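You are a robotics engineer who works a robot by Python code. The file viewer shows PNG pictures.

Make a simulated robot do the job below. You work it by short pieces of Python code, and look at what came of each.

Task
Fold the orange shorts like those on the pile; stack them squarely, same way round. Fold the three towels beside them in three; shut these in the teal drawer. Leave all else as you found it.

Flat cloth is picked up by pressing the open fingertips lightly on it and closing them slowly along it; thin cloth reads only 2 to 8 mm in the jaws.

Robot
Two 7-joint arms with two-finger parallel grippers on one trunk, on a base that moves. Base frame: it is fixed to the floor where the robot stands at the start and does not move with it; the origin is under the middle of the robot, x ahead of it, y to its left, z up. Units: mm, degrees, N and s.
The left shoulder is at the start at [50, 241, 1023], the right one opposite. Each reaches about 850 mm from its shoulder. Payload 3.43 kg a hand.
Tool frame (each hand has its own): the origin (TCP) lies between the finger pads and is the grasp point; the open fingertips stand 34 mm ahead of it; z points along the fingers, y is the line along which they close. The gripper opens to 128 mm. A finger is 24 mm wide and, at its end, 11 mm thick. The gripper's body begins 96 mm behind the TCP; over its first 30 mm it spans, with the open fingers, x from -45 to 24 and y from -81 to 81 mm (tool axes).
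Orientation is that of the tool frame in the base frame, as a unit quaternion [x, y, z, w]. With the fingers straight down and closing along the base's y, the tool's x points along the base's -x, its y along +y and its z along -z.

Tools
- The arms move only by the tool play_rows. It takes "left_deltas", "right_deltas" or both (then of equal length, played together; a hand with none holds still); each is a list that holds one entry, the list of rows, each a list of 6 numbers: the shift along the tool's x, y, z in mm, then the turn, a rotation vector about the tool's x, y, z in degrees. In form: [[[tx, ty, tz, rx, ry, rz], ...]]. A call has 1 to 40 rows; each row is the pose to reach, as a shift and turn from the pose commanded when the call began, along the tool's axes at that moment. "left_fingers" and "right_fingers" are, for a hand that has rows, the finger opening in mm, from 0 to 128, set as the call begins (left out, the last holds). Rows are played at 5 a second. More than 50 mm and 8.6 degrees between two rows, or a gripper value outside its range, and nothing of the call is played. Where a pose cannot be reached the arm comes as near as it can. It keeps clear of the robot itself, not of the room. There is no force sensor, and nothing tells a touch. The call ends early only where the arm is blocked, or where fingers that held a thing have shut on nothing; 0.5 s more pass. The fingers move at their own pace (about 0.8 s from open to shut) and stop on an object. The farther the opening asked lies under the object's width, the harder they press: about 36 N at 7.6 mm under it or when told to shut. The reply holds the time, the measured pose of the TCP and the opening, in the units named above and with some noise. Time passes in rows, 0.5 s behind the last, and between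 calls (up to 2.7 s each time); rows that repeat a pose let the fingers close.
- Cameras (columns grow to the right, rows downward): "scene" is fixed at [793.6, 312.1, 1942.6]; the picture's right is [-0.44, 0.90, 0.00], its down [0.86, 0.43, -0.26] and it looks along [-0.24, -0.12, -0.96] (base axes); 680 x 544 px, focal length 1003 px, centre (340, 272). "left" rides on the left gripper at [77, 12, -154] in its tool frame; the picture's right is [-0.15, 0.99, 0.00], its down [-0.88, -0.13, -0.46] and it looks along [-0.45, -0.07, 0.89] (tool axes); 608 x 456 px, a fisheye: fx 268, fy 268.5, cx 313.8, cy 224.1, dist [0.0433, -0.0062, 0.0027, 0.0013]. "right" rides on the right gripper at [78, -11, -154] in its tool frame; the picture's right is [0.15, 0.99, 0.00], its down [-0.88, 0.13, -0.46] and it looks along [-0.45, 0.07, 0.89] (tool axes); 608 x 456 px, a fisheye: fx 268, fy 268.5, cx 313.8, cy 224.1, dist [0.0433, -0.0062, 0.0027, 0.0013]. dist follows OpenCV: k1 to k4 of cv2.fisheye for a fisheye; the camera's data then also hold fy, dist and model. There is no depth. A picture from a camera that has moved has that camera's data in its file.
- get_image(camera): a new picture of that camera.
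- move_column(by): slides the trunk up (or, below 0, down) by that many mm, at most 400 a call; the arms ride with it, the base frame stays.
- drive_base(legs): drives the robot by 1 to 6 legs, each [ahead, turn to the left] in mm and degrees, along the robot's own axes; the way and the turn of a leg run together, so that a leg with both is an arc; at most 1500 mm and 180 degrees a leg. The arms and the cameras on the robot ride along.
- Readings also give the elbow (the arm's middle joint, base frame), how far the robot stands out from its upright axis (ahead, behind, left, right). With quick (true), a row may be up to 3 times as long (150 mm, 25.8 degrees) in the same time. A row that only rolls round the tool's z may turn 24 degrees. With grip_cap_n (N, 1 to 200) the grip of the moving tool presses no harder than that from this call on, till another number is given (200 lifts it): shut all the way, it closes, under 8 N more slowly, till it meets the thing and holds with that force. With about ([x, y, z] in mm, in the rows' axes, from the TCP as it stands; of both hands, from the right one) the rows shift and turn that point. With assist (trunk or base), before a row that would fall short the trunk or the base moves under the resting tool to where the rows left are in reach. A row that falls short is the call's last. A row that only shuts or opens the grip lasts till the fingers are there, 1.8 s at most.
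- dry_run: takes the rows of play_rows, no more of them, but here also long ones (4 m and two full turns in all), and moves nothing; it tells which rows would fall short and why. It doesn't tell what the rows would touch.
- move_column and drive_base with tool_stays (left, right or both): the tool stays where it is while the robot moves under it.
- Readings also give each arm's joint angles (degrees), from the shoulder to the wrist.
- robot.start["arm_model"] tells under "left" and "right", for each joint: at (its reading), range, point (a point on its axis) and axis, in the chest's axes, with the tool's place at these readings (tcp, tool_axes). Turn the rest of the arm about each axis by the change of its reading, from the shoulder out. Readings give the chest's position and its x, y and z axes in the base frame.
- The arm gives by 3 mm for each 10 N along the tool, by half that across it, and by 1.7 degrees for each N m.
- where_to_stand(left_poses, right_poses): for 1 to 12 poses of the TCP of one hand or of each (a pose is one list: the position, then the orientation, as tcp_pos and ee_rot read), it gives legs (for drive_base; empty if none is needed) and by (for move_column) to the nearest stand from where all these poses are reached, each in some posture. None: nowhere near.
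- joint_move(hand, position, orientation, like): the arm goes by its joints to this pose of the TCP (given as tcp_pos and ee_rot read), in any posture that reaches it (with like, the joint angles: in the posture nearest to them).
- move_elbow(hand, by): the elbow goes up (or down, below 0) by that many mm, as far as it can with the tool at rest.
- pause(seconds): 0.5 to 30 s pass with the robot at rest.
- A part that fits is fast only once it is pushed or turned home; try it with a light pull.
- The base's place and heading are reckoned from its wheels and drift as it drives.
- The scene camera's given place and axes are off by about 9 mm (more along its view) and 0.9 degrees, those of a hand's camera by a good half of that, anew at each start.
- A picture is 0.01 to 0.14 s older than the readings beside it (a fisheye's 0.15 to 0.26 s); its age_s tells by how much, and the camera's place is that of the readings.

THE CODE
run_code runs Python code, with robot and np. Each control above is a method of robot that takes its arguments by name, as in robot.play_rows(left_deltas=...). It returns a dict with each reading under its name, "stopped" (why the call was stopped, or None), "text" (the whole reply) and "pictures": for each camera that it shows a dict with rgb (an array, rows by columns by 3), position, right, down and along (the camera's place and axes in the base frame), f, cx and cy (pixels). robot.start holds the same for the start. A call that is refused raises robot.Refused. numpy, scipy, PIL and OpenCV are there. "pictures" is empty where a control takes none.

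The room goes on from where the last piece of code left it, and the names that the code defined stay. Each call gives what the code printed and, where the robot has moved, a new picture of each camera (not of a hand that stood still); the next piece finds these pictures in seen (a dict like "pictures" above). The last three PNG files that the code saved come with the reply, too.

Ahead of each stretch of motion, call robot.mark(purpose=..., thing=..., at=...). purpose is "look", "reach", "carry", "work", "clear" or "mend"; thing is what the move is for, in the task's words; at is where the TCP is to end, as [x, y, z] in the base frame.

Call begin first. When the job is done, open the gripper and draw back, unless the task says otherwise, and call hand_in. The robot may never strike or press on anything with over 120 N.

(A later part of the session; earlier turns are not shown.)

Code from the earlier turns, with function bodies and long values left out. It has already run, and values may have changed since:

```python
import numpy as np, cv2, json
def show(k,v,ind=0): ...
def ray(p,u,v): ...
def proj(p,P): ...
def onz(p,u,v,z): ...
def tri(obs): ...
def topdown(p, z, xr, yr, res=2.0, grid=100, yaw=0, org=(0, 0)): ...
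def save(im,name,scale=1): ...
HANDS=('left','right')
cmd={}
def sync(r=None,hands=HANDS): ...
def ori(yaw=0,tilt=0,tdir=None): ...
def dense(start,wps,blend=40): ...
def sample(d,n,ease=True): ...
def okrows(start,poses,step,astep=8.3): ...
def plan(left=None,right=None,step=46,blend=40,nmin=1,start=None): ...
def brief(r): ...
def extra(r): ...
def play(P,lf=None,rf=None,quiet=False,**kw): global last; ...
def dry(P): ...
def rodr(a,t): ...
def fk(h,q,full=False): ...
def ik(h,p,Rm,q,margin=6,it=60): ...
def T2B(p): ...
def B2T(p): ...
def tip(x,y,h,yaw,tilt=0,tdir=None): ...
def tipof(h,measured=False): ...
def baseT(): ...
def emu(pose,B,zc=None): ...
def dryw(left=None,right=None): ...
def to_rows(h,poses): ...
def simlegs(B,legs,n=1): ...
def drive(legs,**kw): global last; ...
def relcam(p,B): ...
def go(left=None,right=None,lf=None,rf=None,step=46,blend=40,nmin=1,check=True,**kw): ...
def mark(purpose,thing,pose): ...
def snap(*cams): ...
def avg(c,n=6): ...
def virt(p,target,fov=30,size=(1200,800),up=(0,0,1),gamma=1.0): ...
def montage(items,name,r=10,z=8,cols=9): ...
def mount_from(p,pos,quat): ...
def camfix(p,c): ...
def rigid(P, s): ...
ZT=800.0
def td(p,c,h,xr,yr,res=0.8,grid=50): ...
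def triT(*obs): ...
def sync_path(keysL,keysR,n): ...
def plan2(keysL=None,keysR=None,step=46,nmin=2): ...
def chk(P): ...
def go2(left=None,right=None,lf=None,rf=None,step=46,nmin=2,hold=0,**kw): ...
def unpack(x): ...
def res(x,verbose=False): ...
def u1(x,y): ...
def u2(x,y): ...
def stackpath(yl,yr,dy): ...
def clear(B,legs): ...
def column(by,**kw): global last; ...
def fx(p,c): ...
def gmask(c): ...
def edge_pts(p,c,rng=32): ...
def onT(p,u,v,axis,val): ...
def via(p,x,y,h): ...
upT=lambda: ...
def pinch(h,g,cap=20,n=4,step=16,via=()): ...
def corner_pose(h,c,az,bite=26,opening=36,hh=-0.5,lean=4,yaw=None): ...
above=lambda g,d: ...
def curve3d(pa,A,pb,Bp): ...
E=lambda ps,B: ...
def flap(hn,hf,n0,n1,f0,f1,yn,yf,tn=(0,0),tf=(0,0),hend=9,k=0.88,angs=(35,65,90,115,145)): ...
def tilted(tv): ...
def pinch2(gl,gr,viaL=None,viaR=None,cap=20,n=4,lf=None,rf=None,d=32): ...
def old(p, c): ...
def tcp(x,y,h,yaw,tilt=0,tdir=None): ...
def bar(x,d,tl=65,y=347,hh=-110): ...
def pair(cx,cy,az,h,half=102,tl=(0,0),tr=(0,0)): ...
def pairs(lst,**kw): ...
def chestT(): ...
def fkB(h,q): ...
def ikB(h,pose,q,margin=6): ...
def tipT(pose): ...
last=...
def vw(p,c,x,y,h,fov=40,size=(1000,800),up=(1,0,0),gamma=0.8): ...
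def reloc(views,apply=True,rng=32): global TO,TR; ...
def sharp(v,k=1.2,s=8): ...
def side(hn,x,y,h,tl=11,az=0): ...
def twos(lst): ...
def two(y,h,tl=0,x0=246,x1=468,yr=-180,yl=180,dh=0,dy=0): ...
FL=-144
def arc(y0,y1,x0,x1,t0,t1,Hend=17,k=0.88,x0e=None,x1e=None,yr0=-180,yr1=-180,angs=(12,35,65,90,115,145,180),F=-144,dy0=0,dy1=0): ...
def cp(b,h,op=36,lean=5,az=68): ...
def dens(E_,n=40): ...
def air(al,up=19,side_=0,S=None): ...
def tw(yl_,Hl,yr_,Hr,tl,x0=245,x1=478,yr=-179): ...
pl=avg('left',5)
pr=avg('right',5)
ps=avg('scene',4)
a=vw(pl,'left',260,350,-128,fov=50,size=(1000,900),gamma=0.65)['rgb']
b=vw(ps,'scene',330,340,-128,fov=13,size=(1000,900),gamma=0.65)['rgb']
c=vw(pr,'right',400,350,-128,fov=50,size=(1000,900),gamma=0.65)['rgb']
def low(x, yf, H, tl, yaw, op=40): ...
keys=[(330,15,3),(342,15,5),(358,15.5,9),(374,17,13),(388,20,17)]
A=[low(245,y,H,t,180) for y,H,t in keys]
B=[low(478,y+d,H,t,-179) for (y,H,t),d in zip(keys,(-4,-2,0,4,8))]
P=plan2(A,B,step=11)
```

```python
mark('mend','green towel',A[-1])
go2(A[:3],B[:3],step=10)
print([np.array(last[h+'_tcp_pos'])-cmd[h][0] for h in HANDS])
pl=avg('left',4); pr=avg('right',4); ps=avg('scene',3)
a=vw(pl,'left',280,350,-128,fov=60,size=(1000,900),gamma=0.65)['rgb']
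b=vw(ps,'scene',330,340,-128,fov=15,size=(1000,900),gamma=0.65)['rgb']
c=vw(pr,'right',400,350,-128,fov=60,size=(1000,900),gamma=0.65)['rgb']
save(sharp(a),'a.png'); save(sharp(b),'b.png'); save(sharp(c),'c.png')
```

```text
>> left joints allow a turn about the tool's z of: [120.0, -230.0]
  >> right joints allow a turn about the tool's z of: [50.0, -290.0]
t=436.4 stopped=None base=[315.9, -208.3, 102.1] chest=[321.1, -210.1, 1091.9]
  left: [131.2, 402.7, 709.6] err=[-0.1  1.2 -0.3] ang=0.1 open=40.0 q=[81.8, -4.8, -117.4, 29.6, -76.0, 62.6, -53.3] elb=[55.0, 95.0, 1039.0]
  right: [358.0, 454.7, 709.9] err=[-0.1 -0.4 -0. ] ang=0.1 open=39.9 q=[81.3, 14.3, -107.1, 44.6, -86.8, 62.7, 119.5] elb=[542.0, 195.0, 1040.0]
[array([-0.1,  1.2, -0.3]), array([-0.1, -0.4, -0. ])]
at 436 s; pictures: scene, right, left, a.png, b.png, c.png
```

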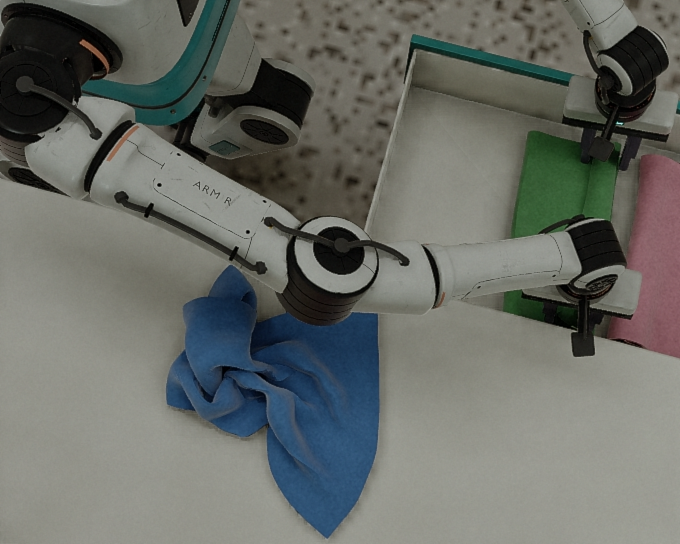

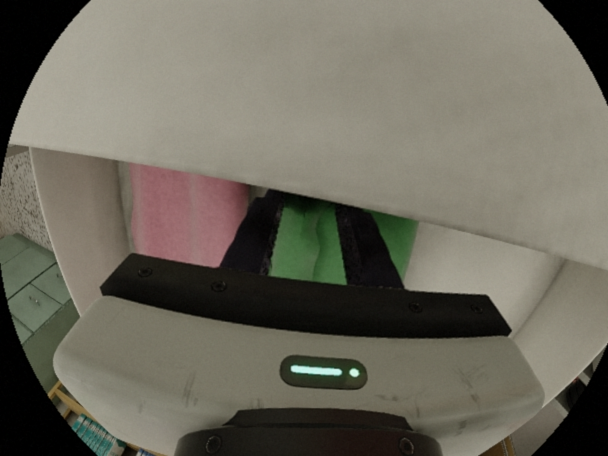

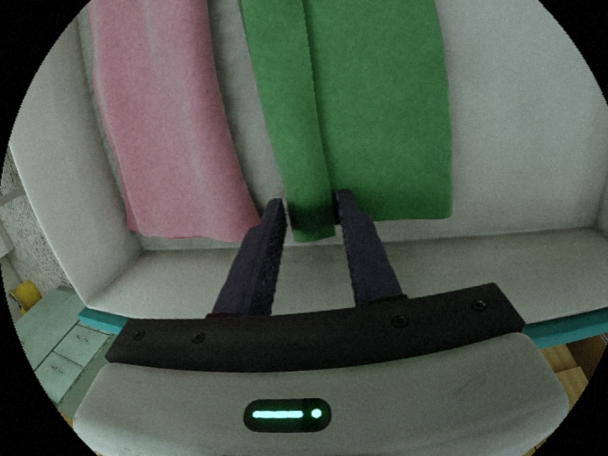

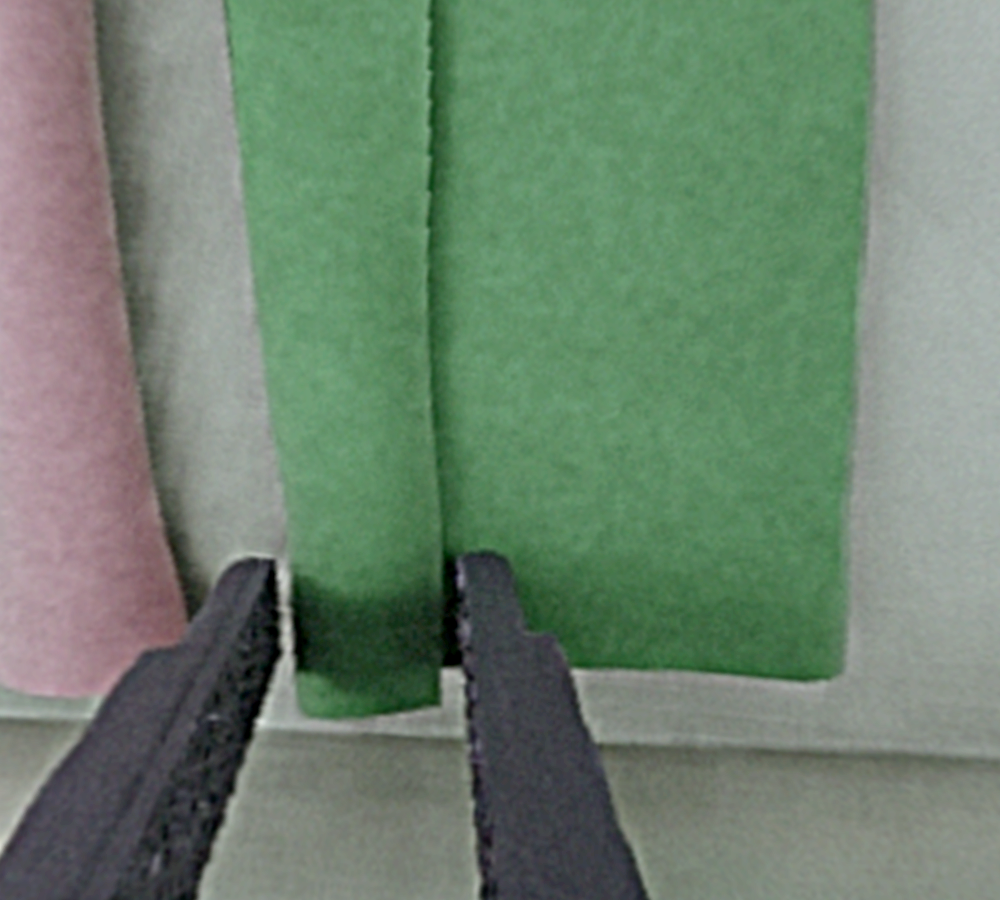

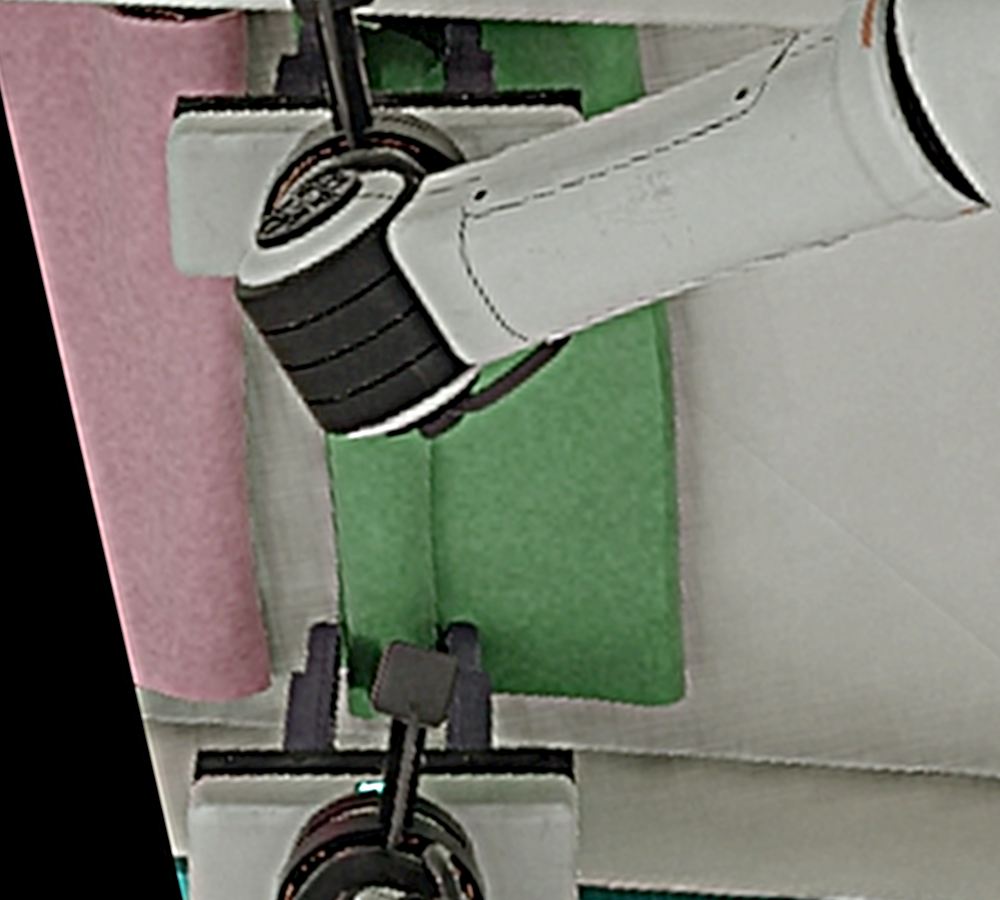

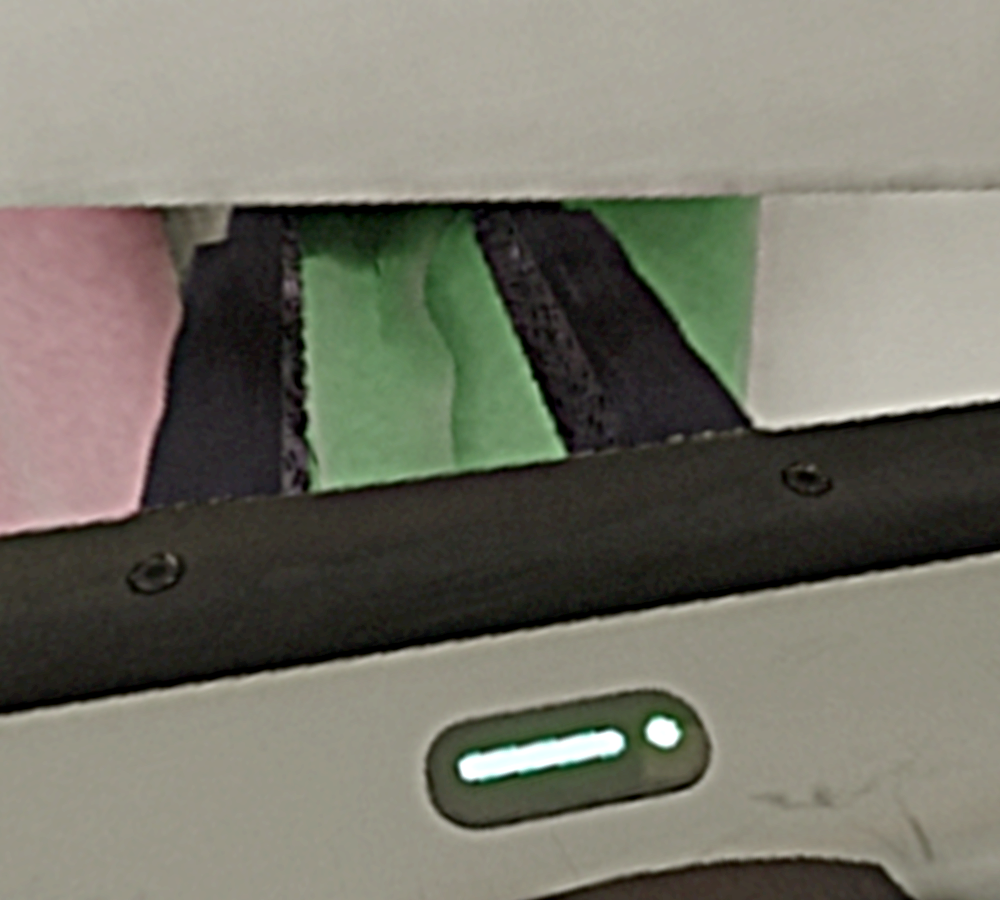

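```python
a=td(pl,'left',-122,(200,480),(240,460),0.3,20)
b=td(ps,'scene',-122,(200,520),(240,460),0.3,20)
c=td(pr,'right',-122,(380,520),(240,460),0.25,20)
for im,n in ((a,'a.png'),(b,'b.png'),(c,'c.png')):
    im=np.array(im); save((255*(im/255.)**0.7).astype(np.uint8),n)
```

```text
at 436 s; pictures: a.png, b.png, c.png
```

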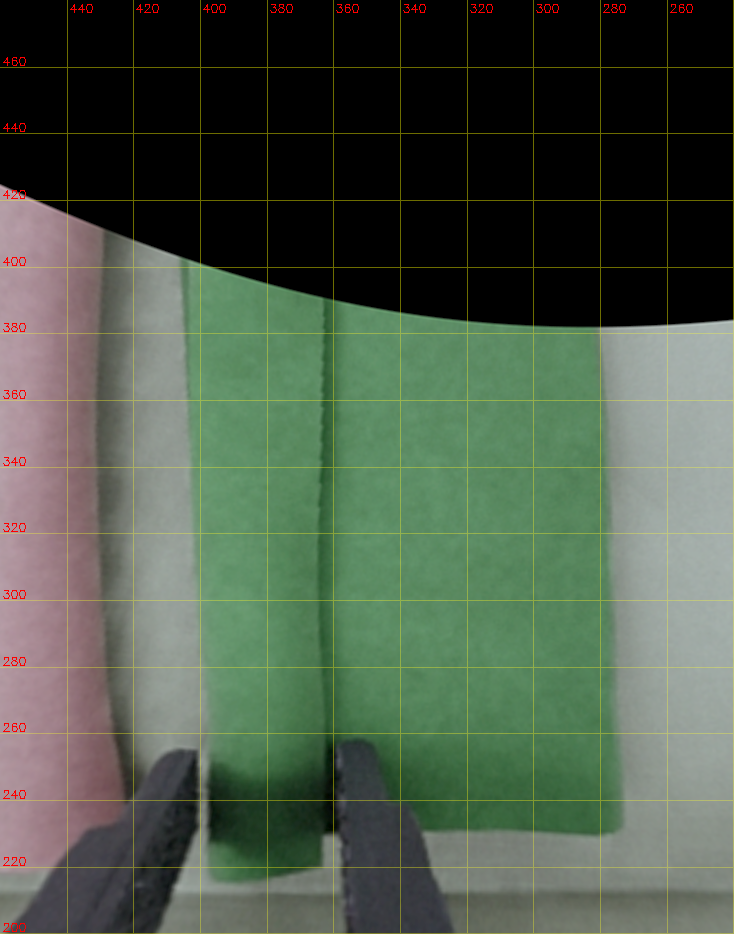

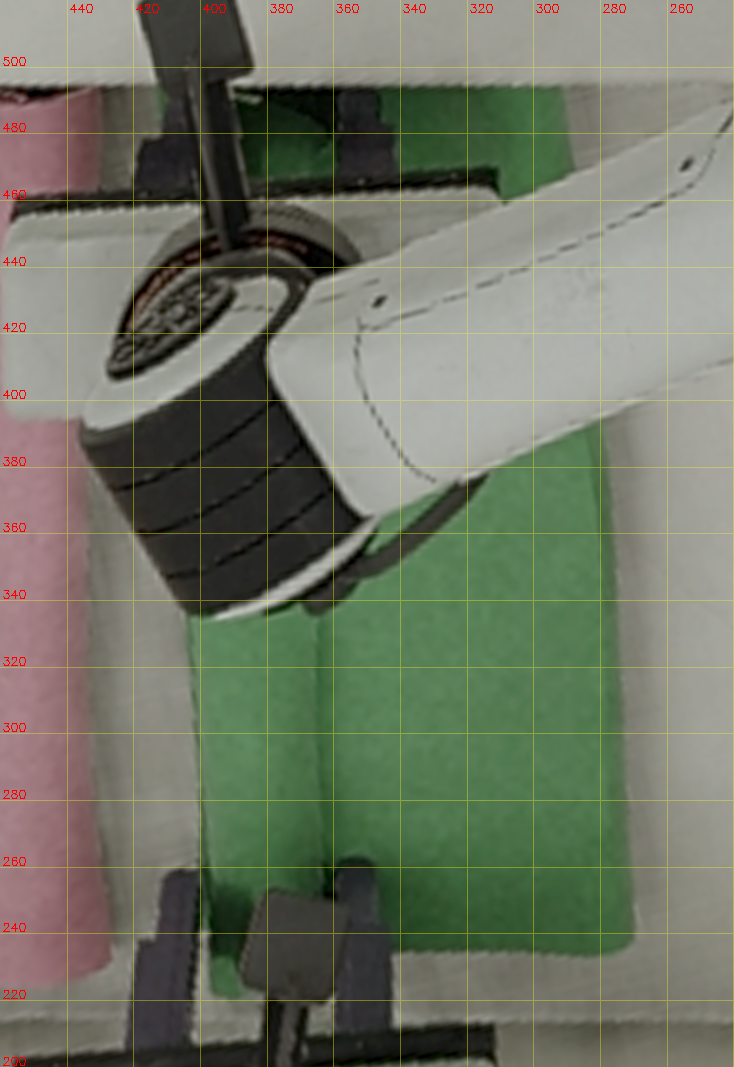

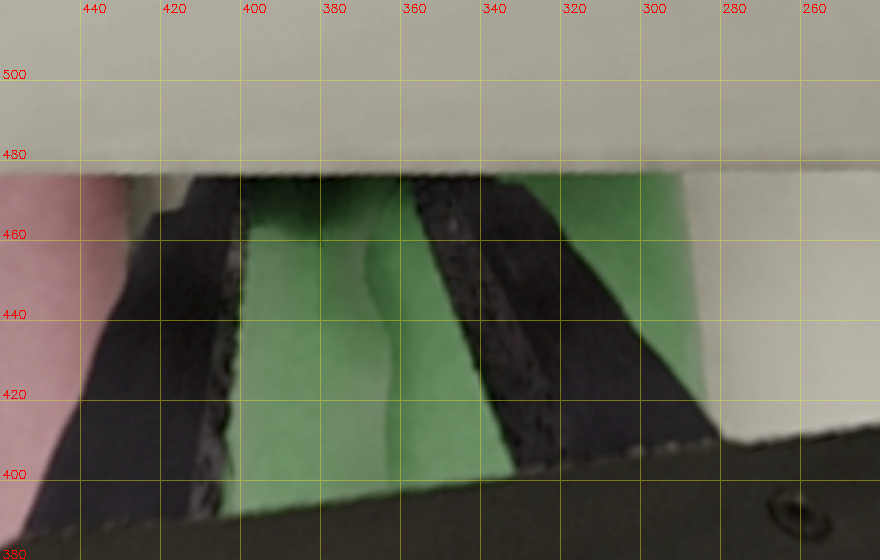

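```python
gl=low(268,332,12.5,6,180,op=12); gr=low(458,331,12.5,6,-179,op=12)
mark('mend','green towel',gl)
go2([low(247,352,38,8,180)],[low(476,350,40,8,-179)],step=20,quiet=True)
go2([low(260,338,44,6.5,180,op=12),low(268,332,34,6,180,op=12),gl],[low(465,336,46,6.5,-179,op=12),low(458,331,36,6,-179,op=12),gr],lf=12,rf=12,step=13)
pl=avg('left',3); pr=avg('right',3)
a=vw(pl,'left',280,350,-128,fov=60,size=(1000,900),gamma=0.65)['rgb']
c=vw(pr,'right',440,350,-128,fov=60,size=(1000,900),gamma=0.65)['rgb']
save(sharp(a),'a.png'); save(sharp(c),'c.png')
```

```text
>> left joints allow a turn about the tool's z of: [120.0, -230.0]
  >> right joints allow a turn about the tool's z of: [50.0, -290.0]
  >> left joints allow a turn about the tool's z of: [120.0, -220.0]
  >> right joints allow a turn about the tool's z of: [40.0, -300.0]
t=439.1 stopped=None base=[315.9, -208.3, 102.1] chest=[321.1, -210.1, 1092.8]
  left: [161.8, 371.1, 704.4] err=[-0.6  1.3  0.3] ang=0.1 open=12.0 q=[83.6, -2.9, -118.1, 40.8, -77.1, 62.9, -44.8] elb=[45.0, 95.0, 1049.0]
  right: [347.8, 412.2, 704.9] err=[ 0.2 -0.3  0.8] ang=0.2 open=12.0 q=[83.2, 17.1, -110.3, 56.3, -87.2, 63.1, 128.4] elb=[557.0, 196.0, 1050.0]
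at 439 s; pictures: scene, right, left, a.png, c.png
```

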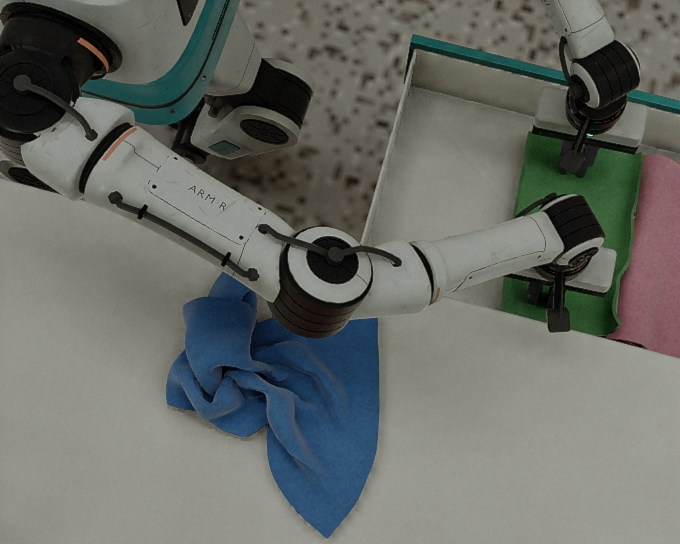

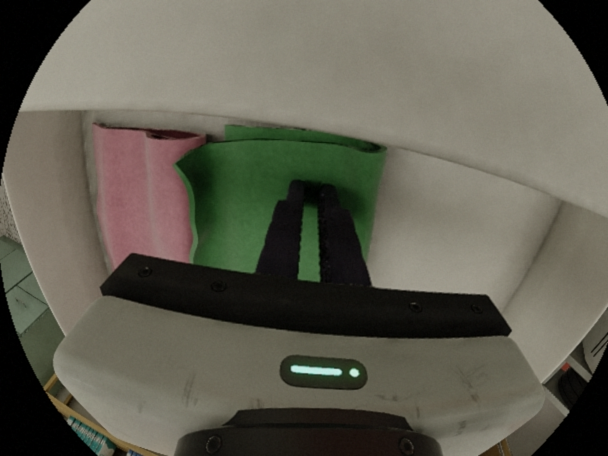

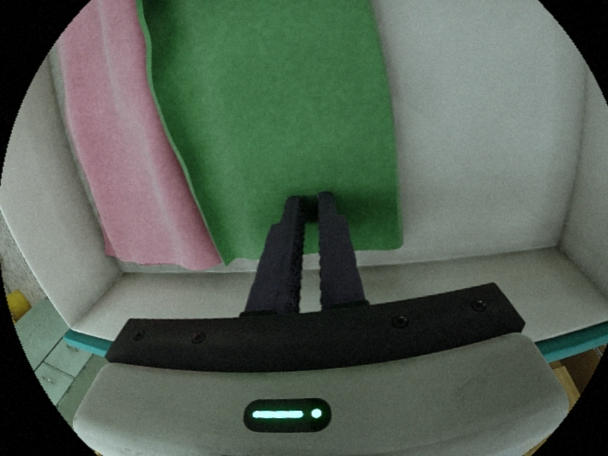

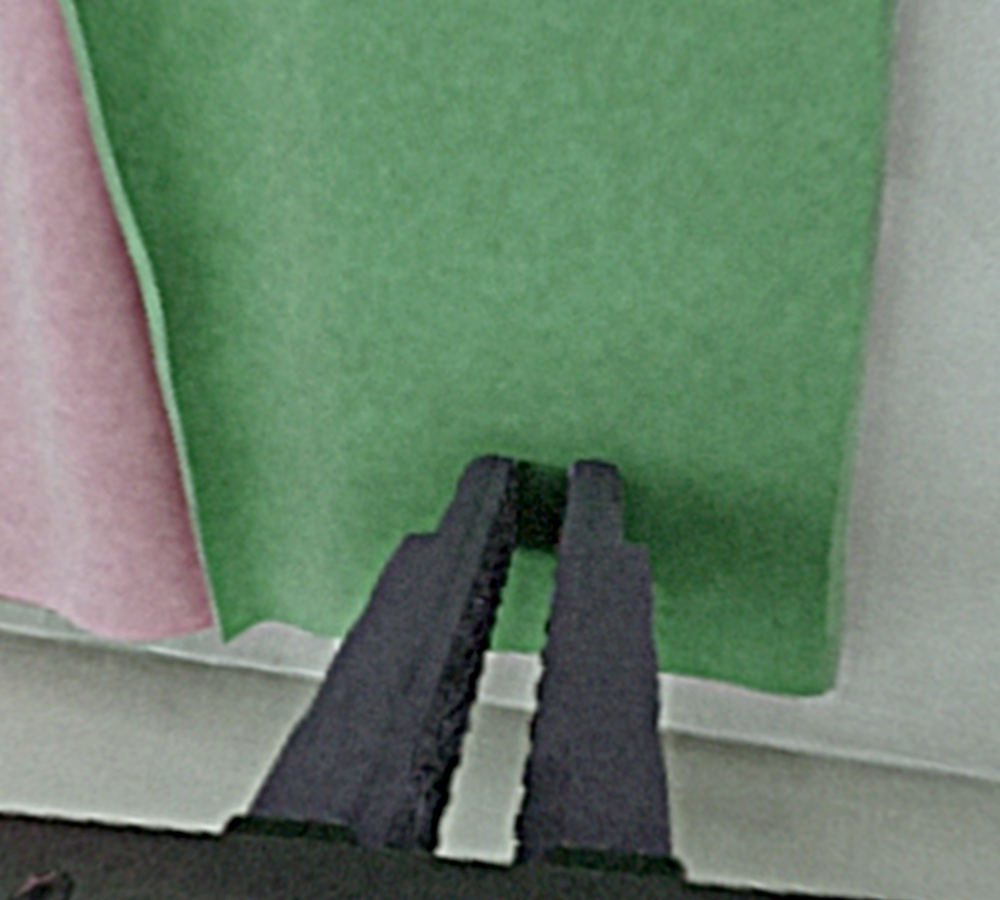

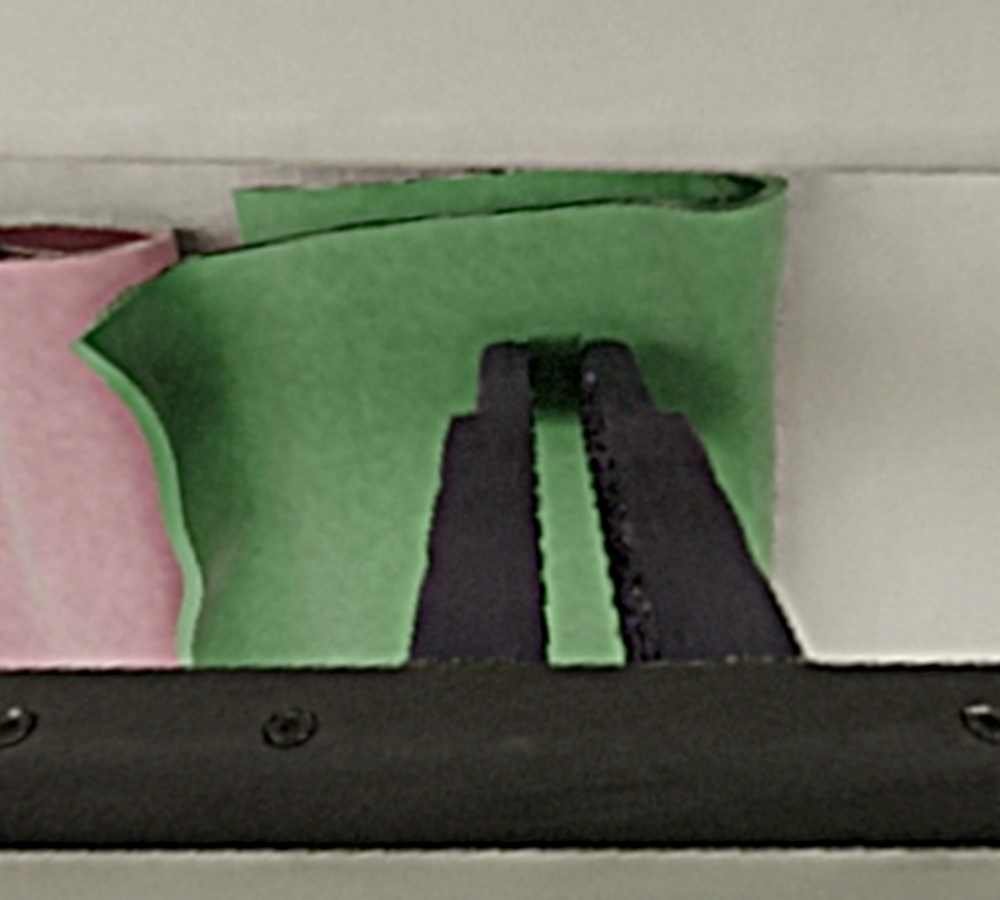

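```python
ps=avg('scene',4)
a=td(pl,'left',-128,(200,440),(240,500),0.3,20)
b=td(ps,'scene',-128,(200,520),(240,500),0.3,20)
c=td(pr,'right',-130,(380,540),(240,500),0.25,20)
for im,n in ((a,'a.png'),(b,'b.png'),(c,'c.png')):
    im=np.array(im); save((255*(im/255.)**0.7).astype(np.uint8),n)
```

```text
at 439 s; pictures: a.png, b.png, c.png
```

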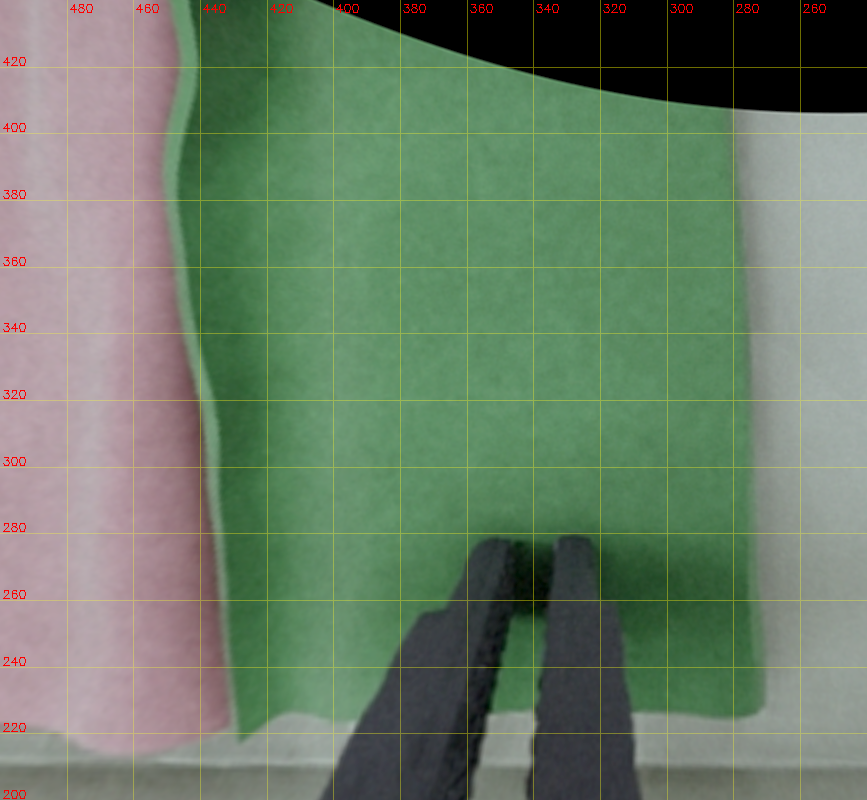

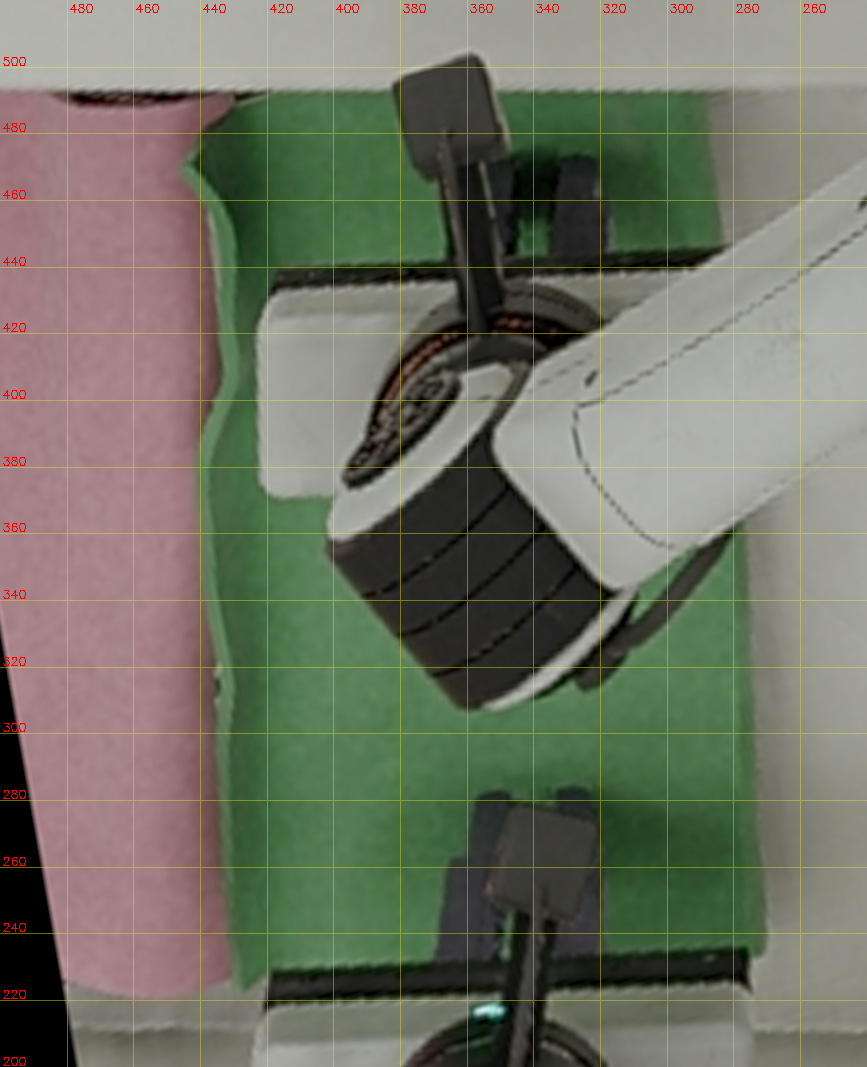

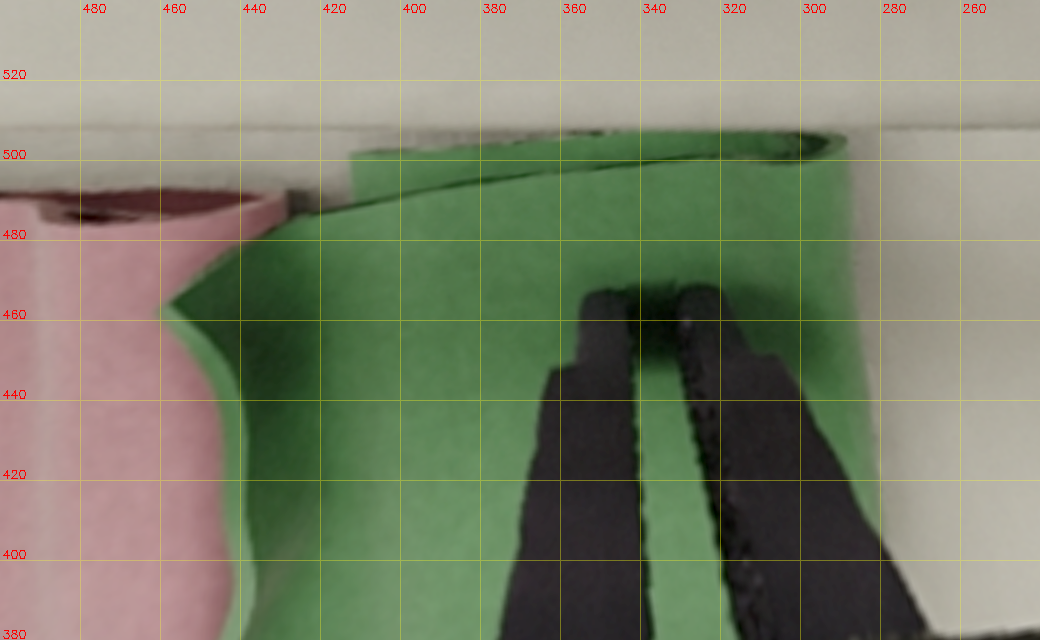

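```python
gl=low(270,332-42,12.5,3,180,op=12); gr=low(459,331-54,12.5,3,-179,op=12)
mark('mend','green towel',gl)
go2([gl],[gr],step=12)
pl=avg('left',3); pr=avg('right',3); ps=avg('scene',3)
a=td(pl,'left',-132,(200,440),(200,460),0.3,20)
b=td(ps,'scene',-132,(200,520),(200,460),0.3,20)
c=td(pr,'right',-132,(380,540),(200,460),0.25,20)
def G(im,g=0.7): return (255*(np.array(im)/255.)**g).astype(np.uint8)
for im,n in ((a,'a.png'),(b,'b.png'),(c,'c.png')): save(G(im),n)
```

```text
>> left joints allow a turn about the tool's z of: [130.0, -210.0]
  >> right joints allow a turn about the tool's z of: [30.0, -300.0]
t=441.0 stopped=None base=[315.9, -208.3, 102.1] chest=[321.2, -210.1, 1092.8]
  left: [173.3, 332.5, 703.6] err=[-0.3  1.4  0.3] ang=0.3 open=12.0 q=[86.3, 1.4, -118.9, 54.1, -77.9, 62.5, -37.0] elb=[21.0, 94.0, 1063.0]
  right: [360.9, 361.6, 703.9] err=[ 0.3 -0.4  0.6] ang=0.4 open=11.8 q=[85.2, 23.4, -112.1, 71.5, -89.3, 63.8, 137.0] elb=[591.0, 194.0, 1061.0]
at 441 s; pictures: scene, right, left, a.png, b.png, c.png
```

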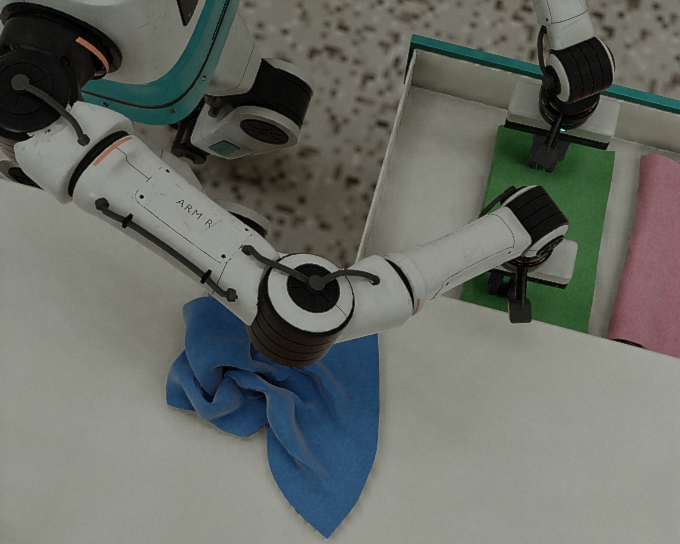

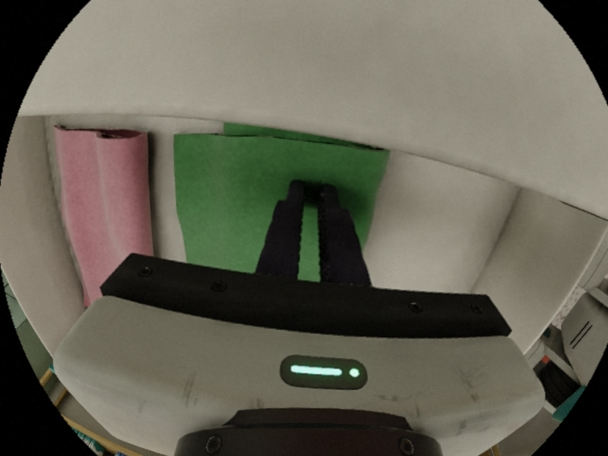

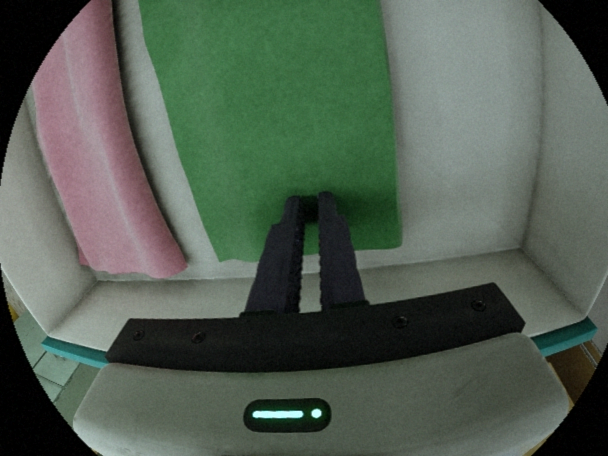

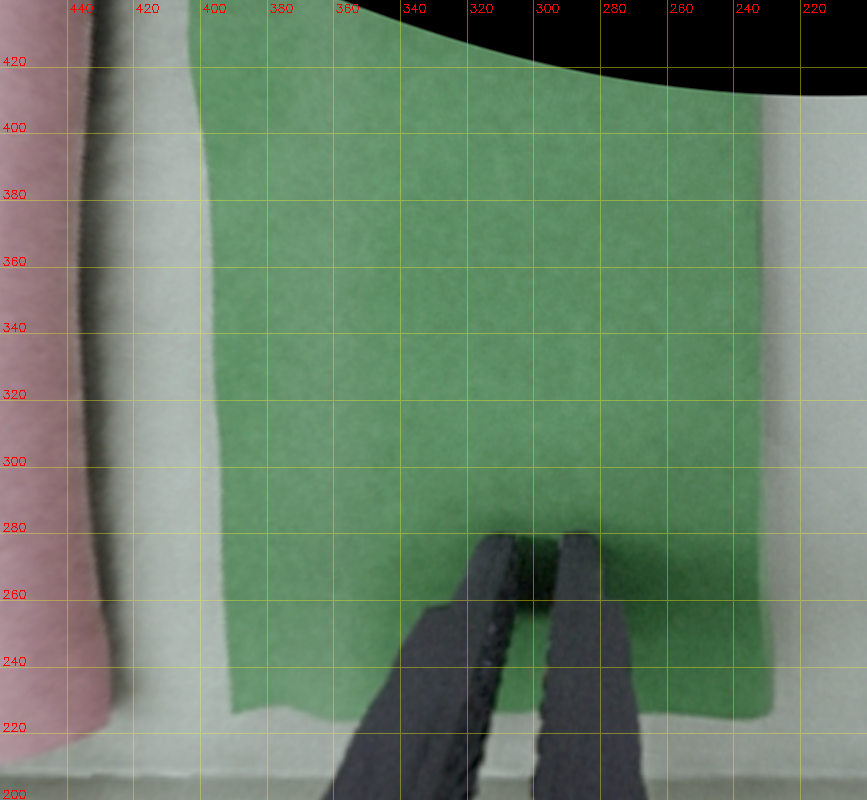

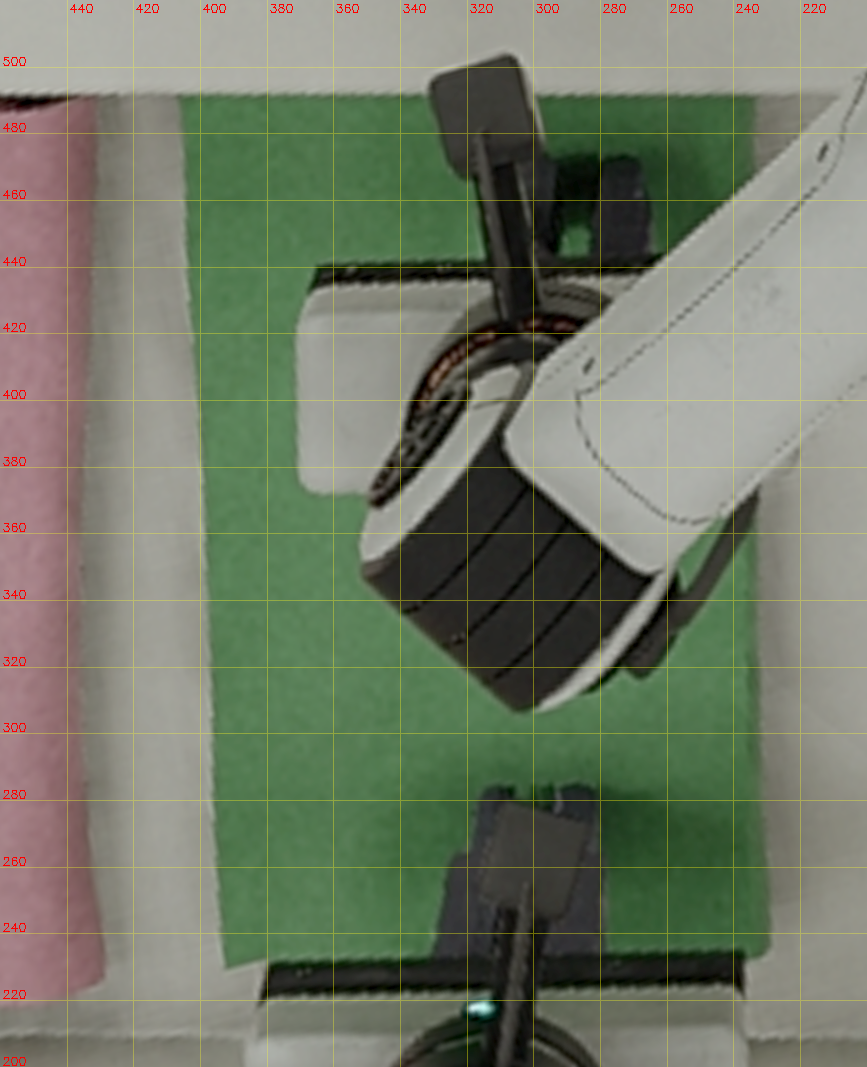

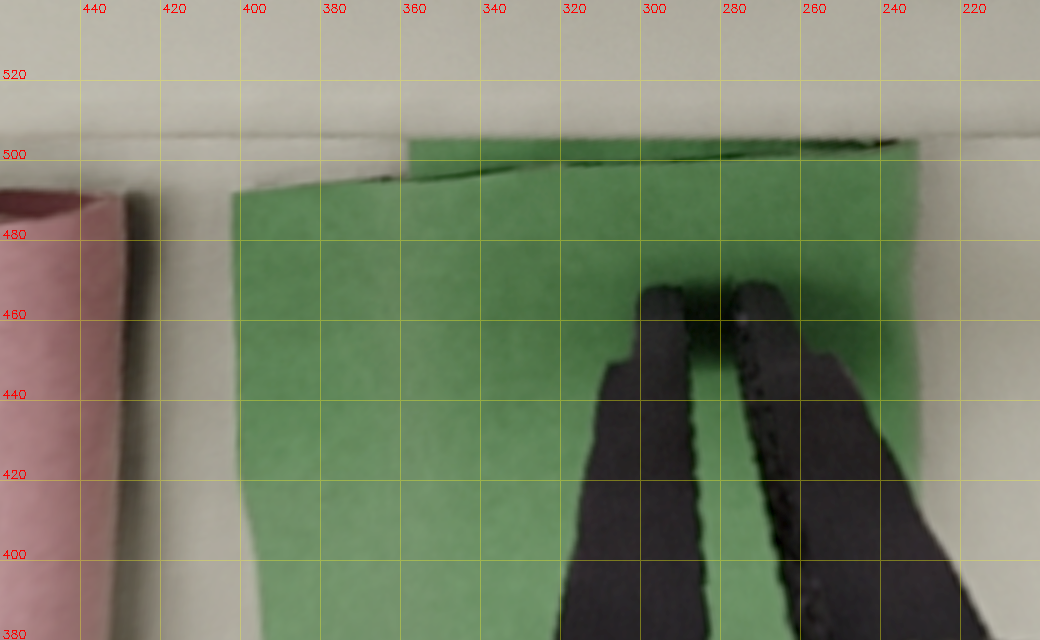

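```python
gl=tip(241,387,-143.5,180,4,270); gr=tip(471,394,-143.5,-179,4,270)
mark('mend','green towel',gl)
go2([tip(262,300,FL+32,180,1,90),tip(245,318,FL+44,180,3,270)],[tip(461,289,FL+32,-179,1,90),tip(468,325,FL+44,-179,3,270)],step=22,quiet=True)
drive([[68,0]])
print(tipof('left'),tipof('right'))
```

```text
>> left joints allow a turn about the tool's z of: [120.0, -230.0]
  >> right joints allow a turn about the tool's z of: [50.0, -290.0]
t=443.3 stopped=None base=[305.7, -143.0, 102.1] chest=[305.8, -139.1, 1092.7]
  left: [126.4, 421.1, 731.9] err=[0. 0. 0.] ang=0.0 open=12.0 q=[85.1, -1.3, -114.2, 36.9, -71.1, 74.1, -52.6] elb=[21.0, 163.0, 1058.0]
  right: [342.8, 478.5, 732.0] err=[0. 0. 0.] ang=0.0 open=12.0 q=[84.0, 13.4, -107.1, 44.7, -79.2, 75.7, 117.9] elb=[521.0, 265.0, 1055.0]
baseT [ 289.4 -197.6   88.8]
[ 244.8  390.7 -102. ] [ 468.6  396.7 -101.9]
at 443 s; pictures: scene, right, left
```

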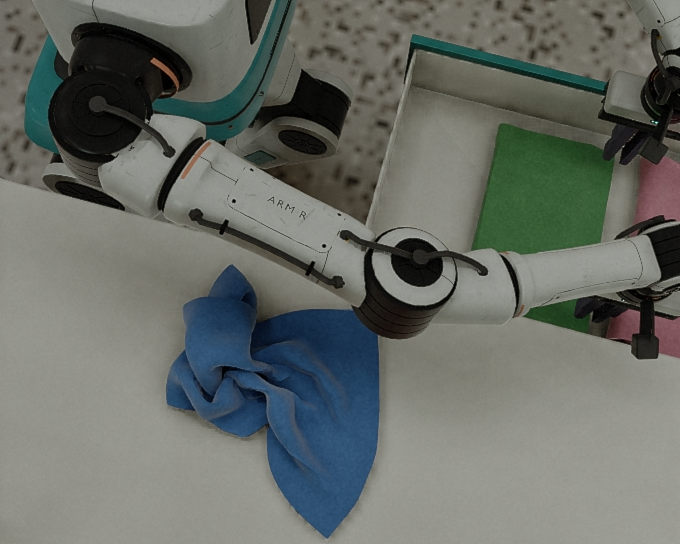

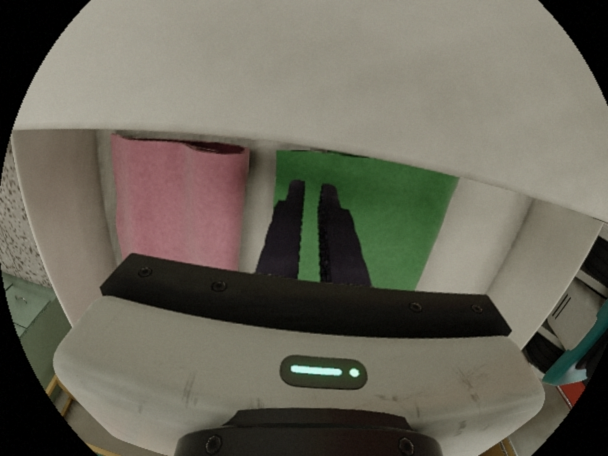

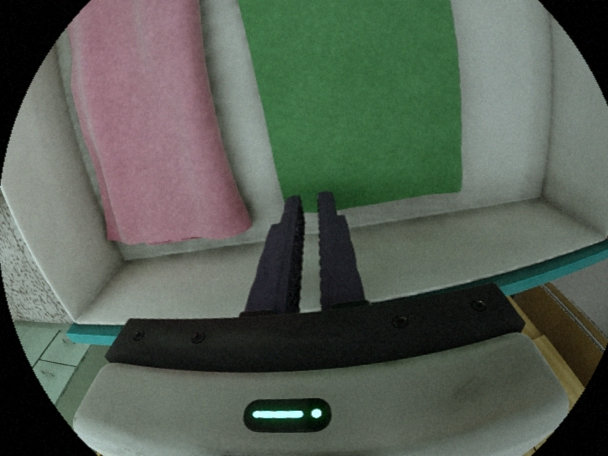

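```python
pl=avg('left',3); pr=avg('right',3); ps=avg('scene',3)
a=td(pl,'left',-139,(200,400),(200,460),0.3,20)
b=td(ps,'scene',-135,(200,520),(200,460),0.3,20)
c=td(pr,'right',-139,(380,540),(200,460),0.25,20)
for im,n in ((a,'a.png'),(b,'b.png'),(c,'c.png')): save(G(im),n)
```

```text
at 443 s; pictures: a.png, b.png, c.png
```

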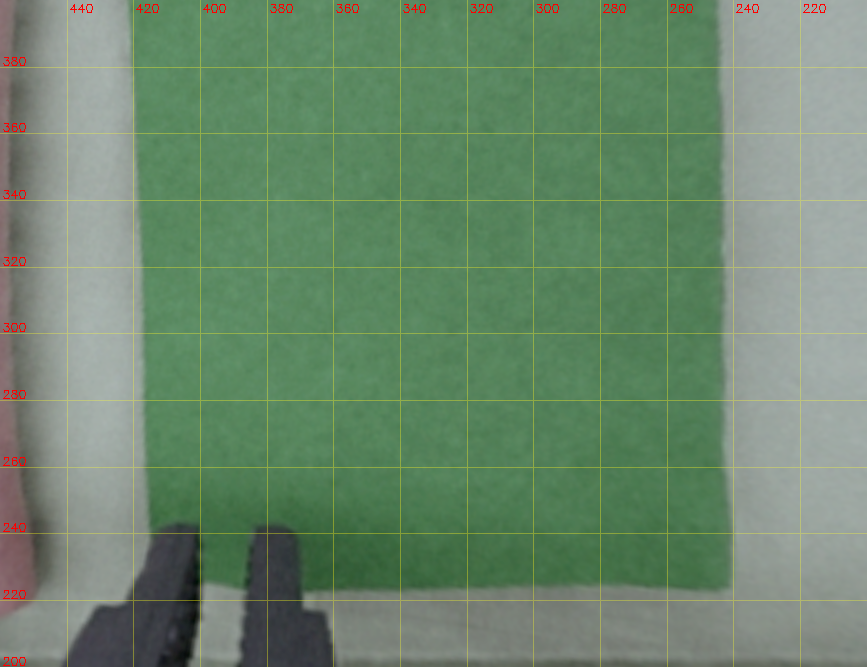

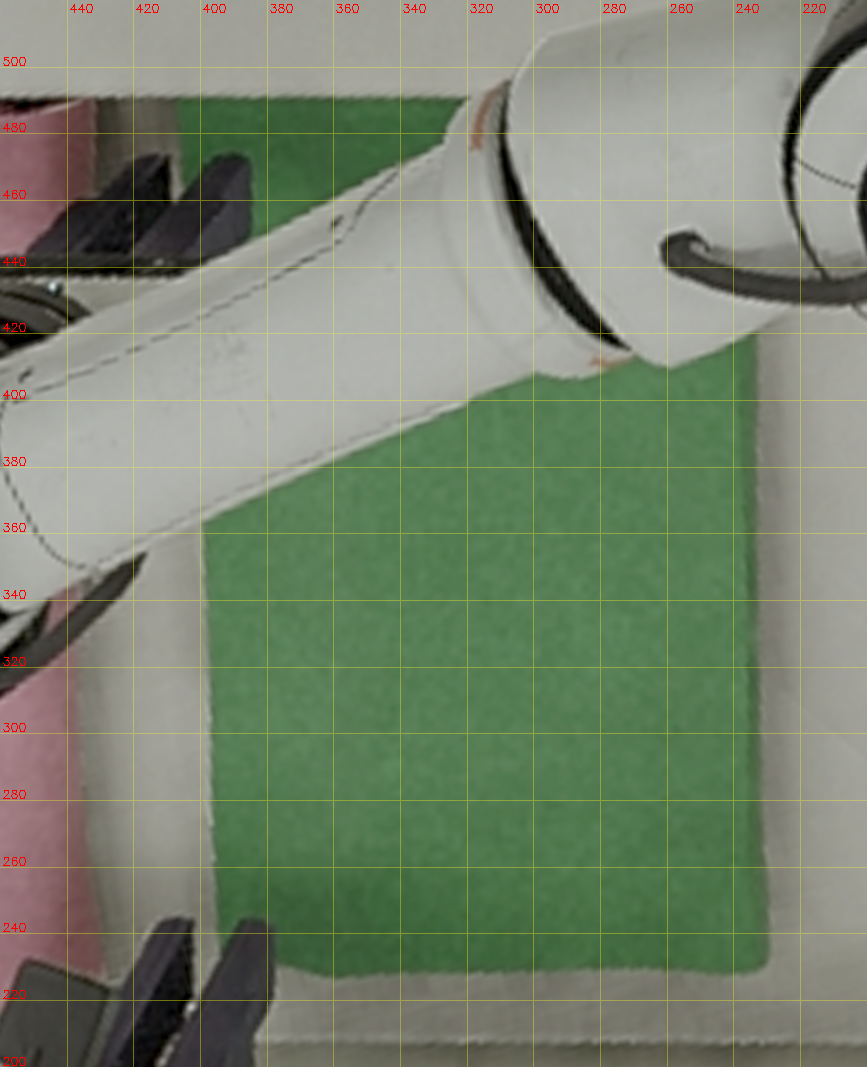

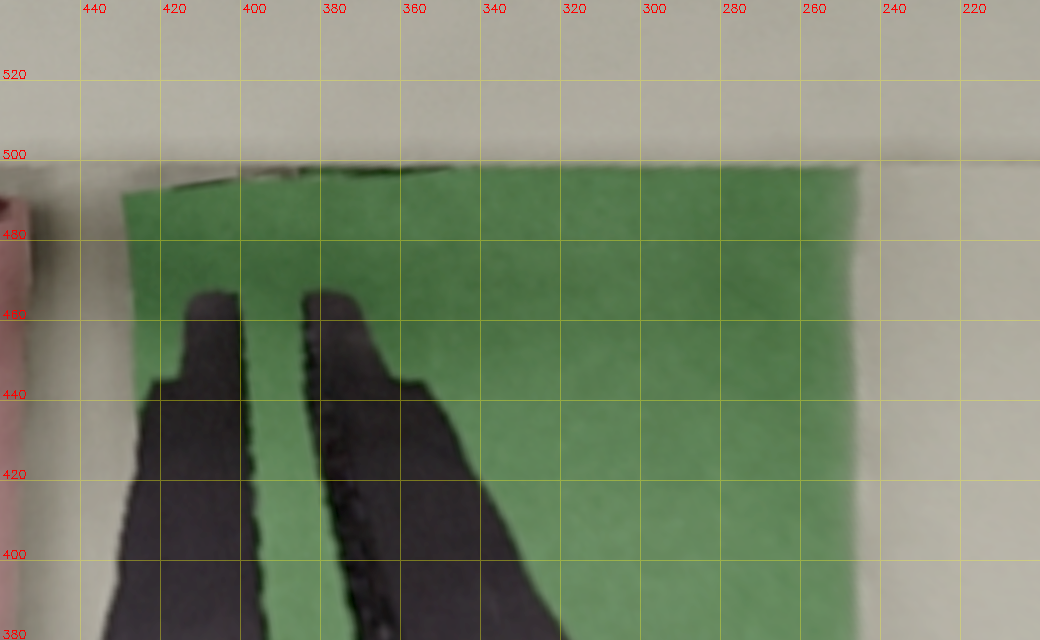

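```python
r=robot.get_image(camera='left'); print(r['text']); print({k:v for k,v in r['pictures']['left'].items() if k!='rgb'})
```

```text
taken
{'position': array([202.5, 436.7, 886.7]), 'right': array([ 0.1, -1. ,  0.1]), 'down': array([-0.9, -0.1,  0.4]), 'along': array([-0.4, -0.1, -0.9]), 'f': 268.0, 'cx': 313.8, 'cy': 224.1, 'fy': 268.5, 'dist': array([ 0., -0.,  0.,  0.]), 'model': 'fisheye', 'age_s': 0.23}
at 443 s; pictures: none, as the robot has not moved
```

```python
go2([above(gl,20)],[above(gr,20)],lf=30,rf=30,step=16)
pl=avg('left',3); pr=avg('right',3); ps=avg('scene',3)
a=td(pl,'left',-139,(200,400),(200,460),0.3,20)
b=td(ps,'scene',-135,(200,520),(200,460),0.3,20)
c=td(pr,'right',-139,(380,540),(200,460),0.25,20)
for im,n in ((a,'a.png'),(b,'b.png'),(c,'c.png')): save(G(im),n)
print(tipof('left'),tipof('right'))
```

```text
>> left joints allow a turn about the tool's z of: [110.0, -230.0]
  >> right joints allow a turn about the tool's z of: [50.0, -280.0]
t=444.3 stopped=None base=[305.9, -143.5, 102.1] chest=[306.4, -142.3, 1092.8]
  left: [123.8, 414.7, 712.1] err=[ 0.3 -2.4  1.7] ang=0.4 open=30.0 q=[82.5, -1.8, -114.4, 34.8, -71.4, 73.0, -54.0] elb=[24.0, 161.0, 1044.0]
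  right: [346.6, 474.2, 712.5] err=[ 0.9 -2.6  2.1] ang=0.3 open=29.9 q=[81.7, 12.6, -107.4, 42.5, -79.6, 74.4, 116.8] elb=[517.0, 263.0, 1042.0]
[ 241.   387.  -123.5] [ 471.   394.  -123.5]
at 444 s; pictures: scene, right, left, a.png, b.png, c.png
```

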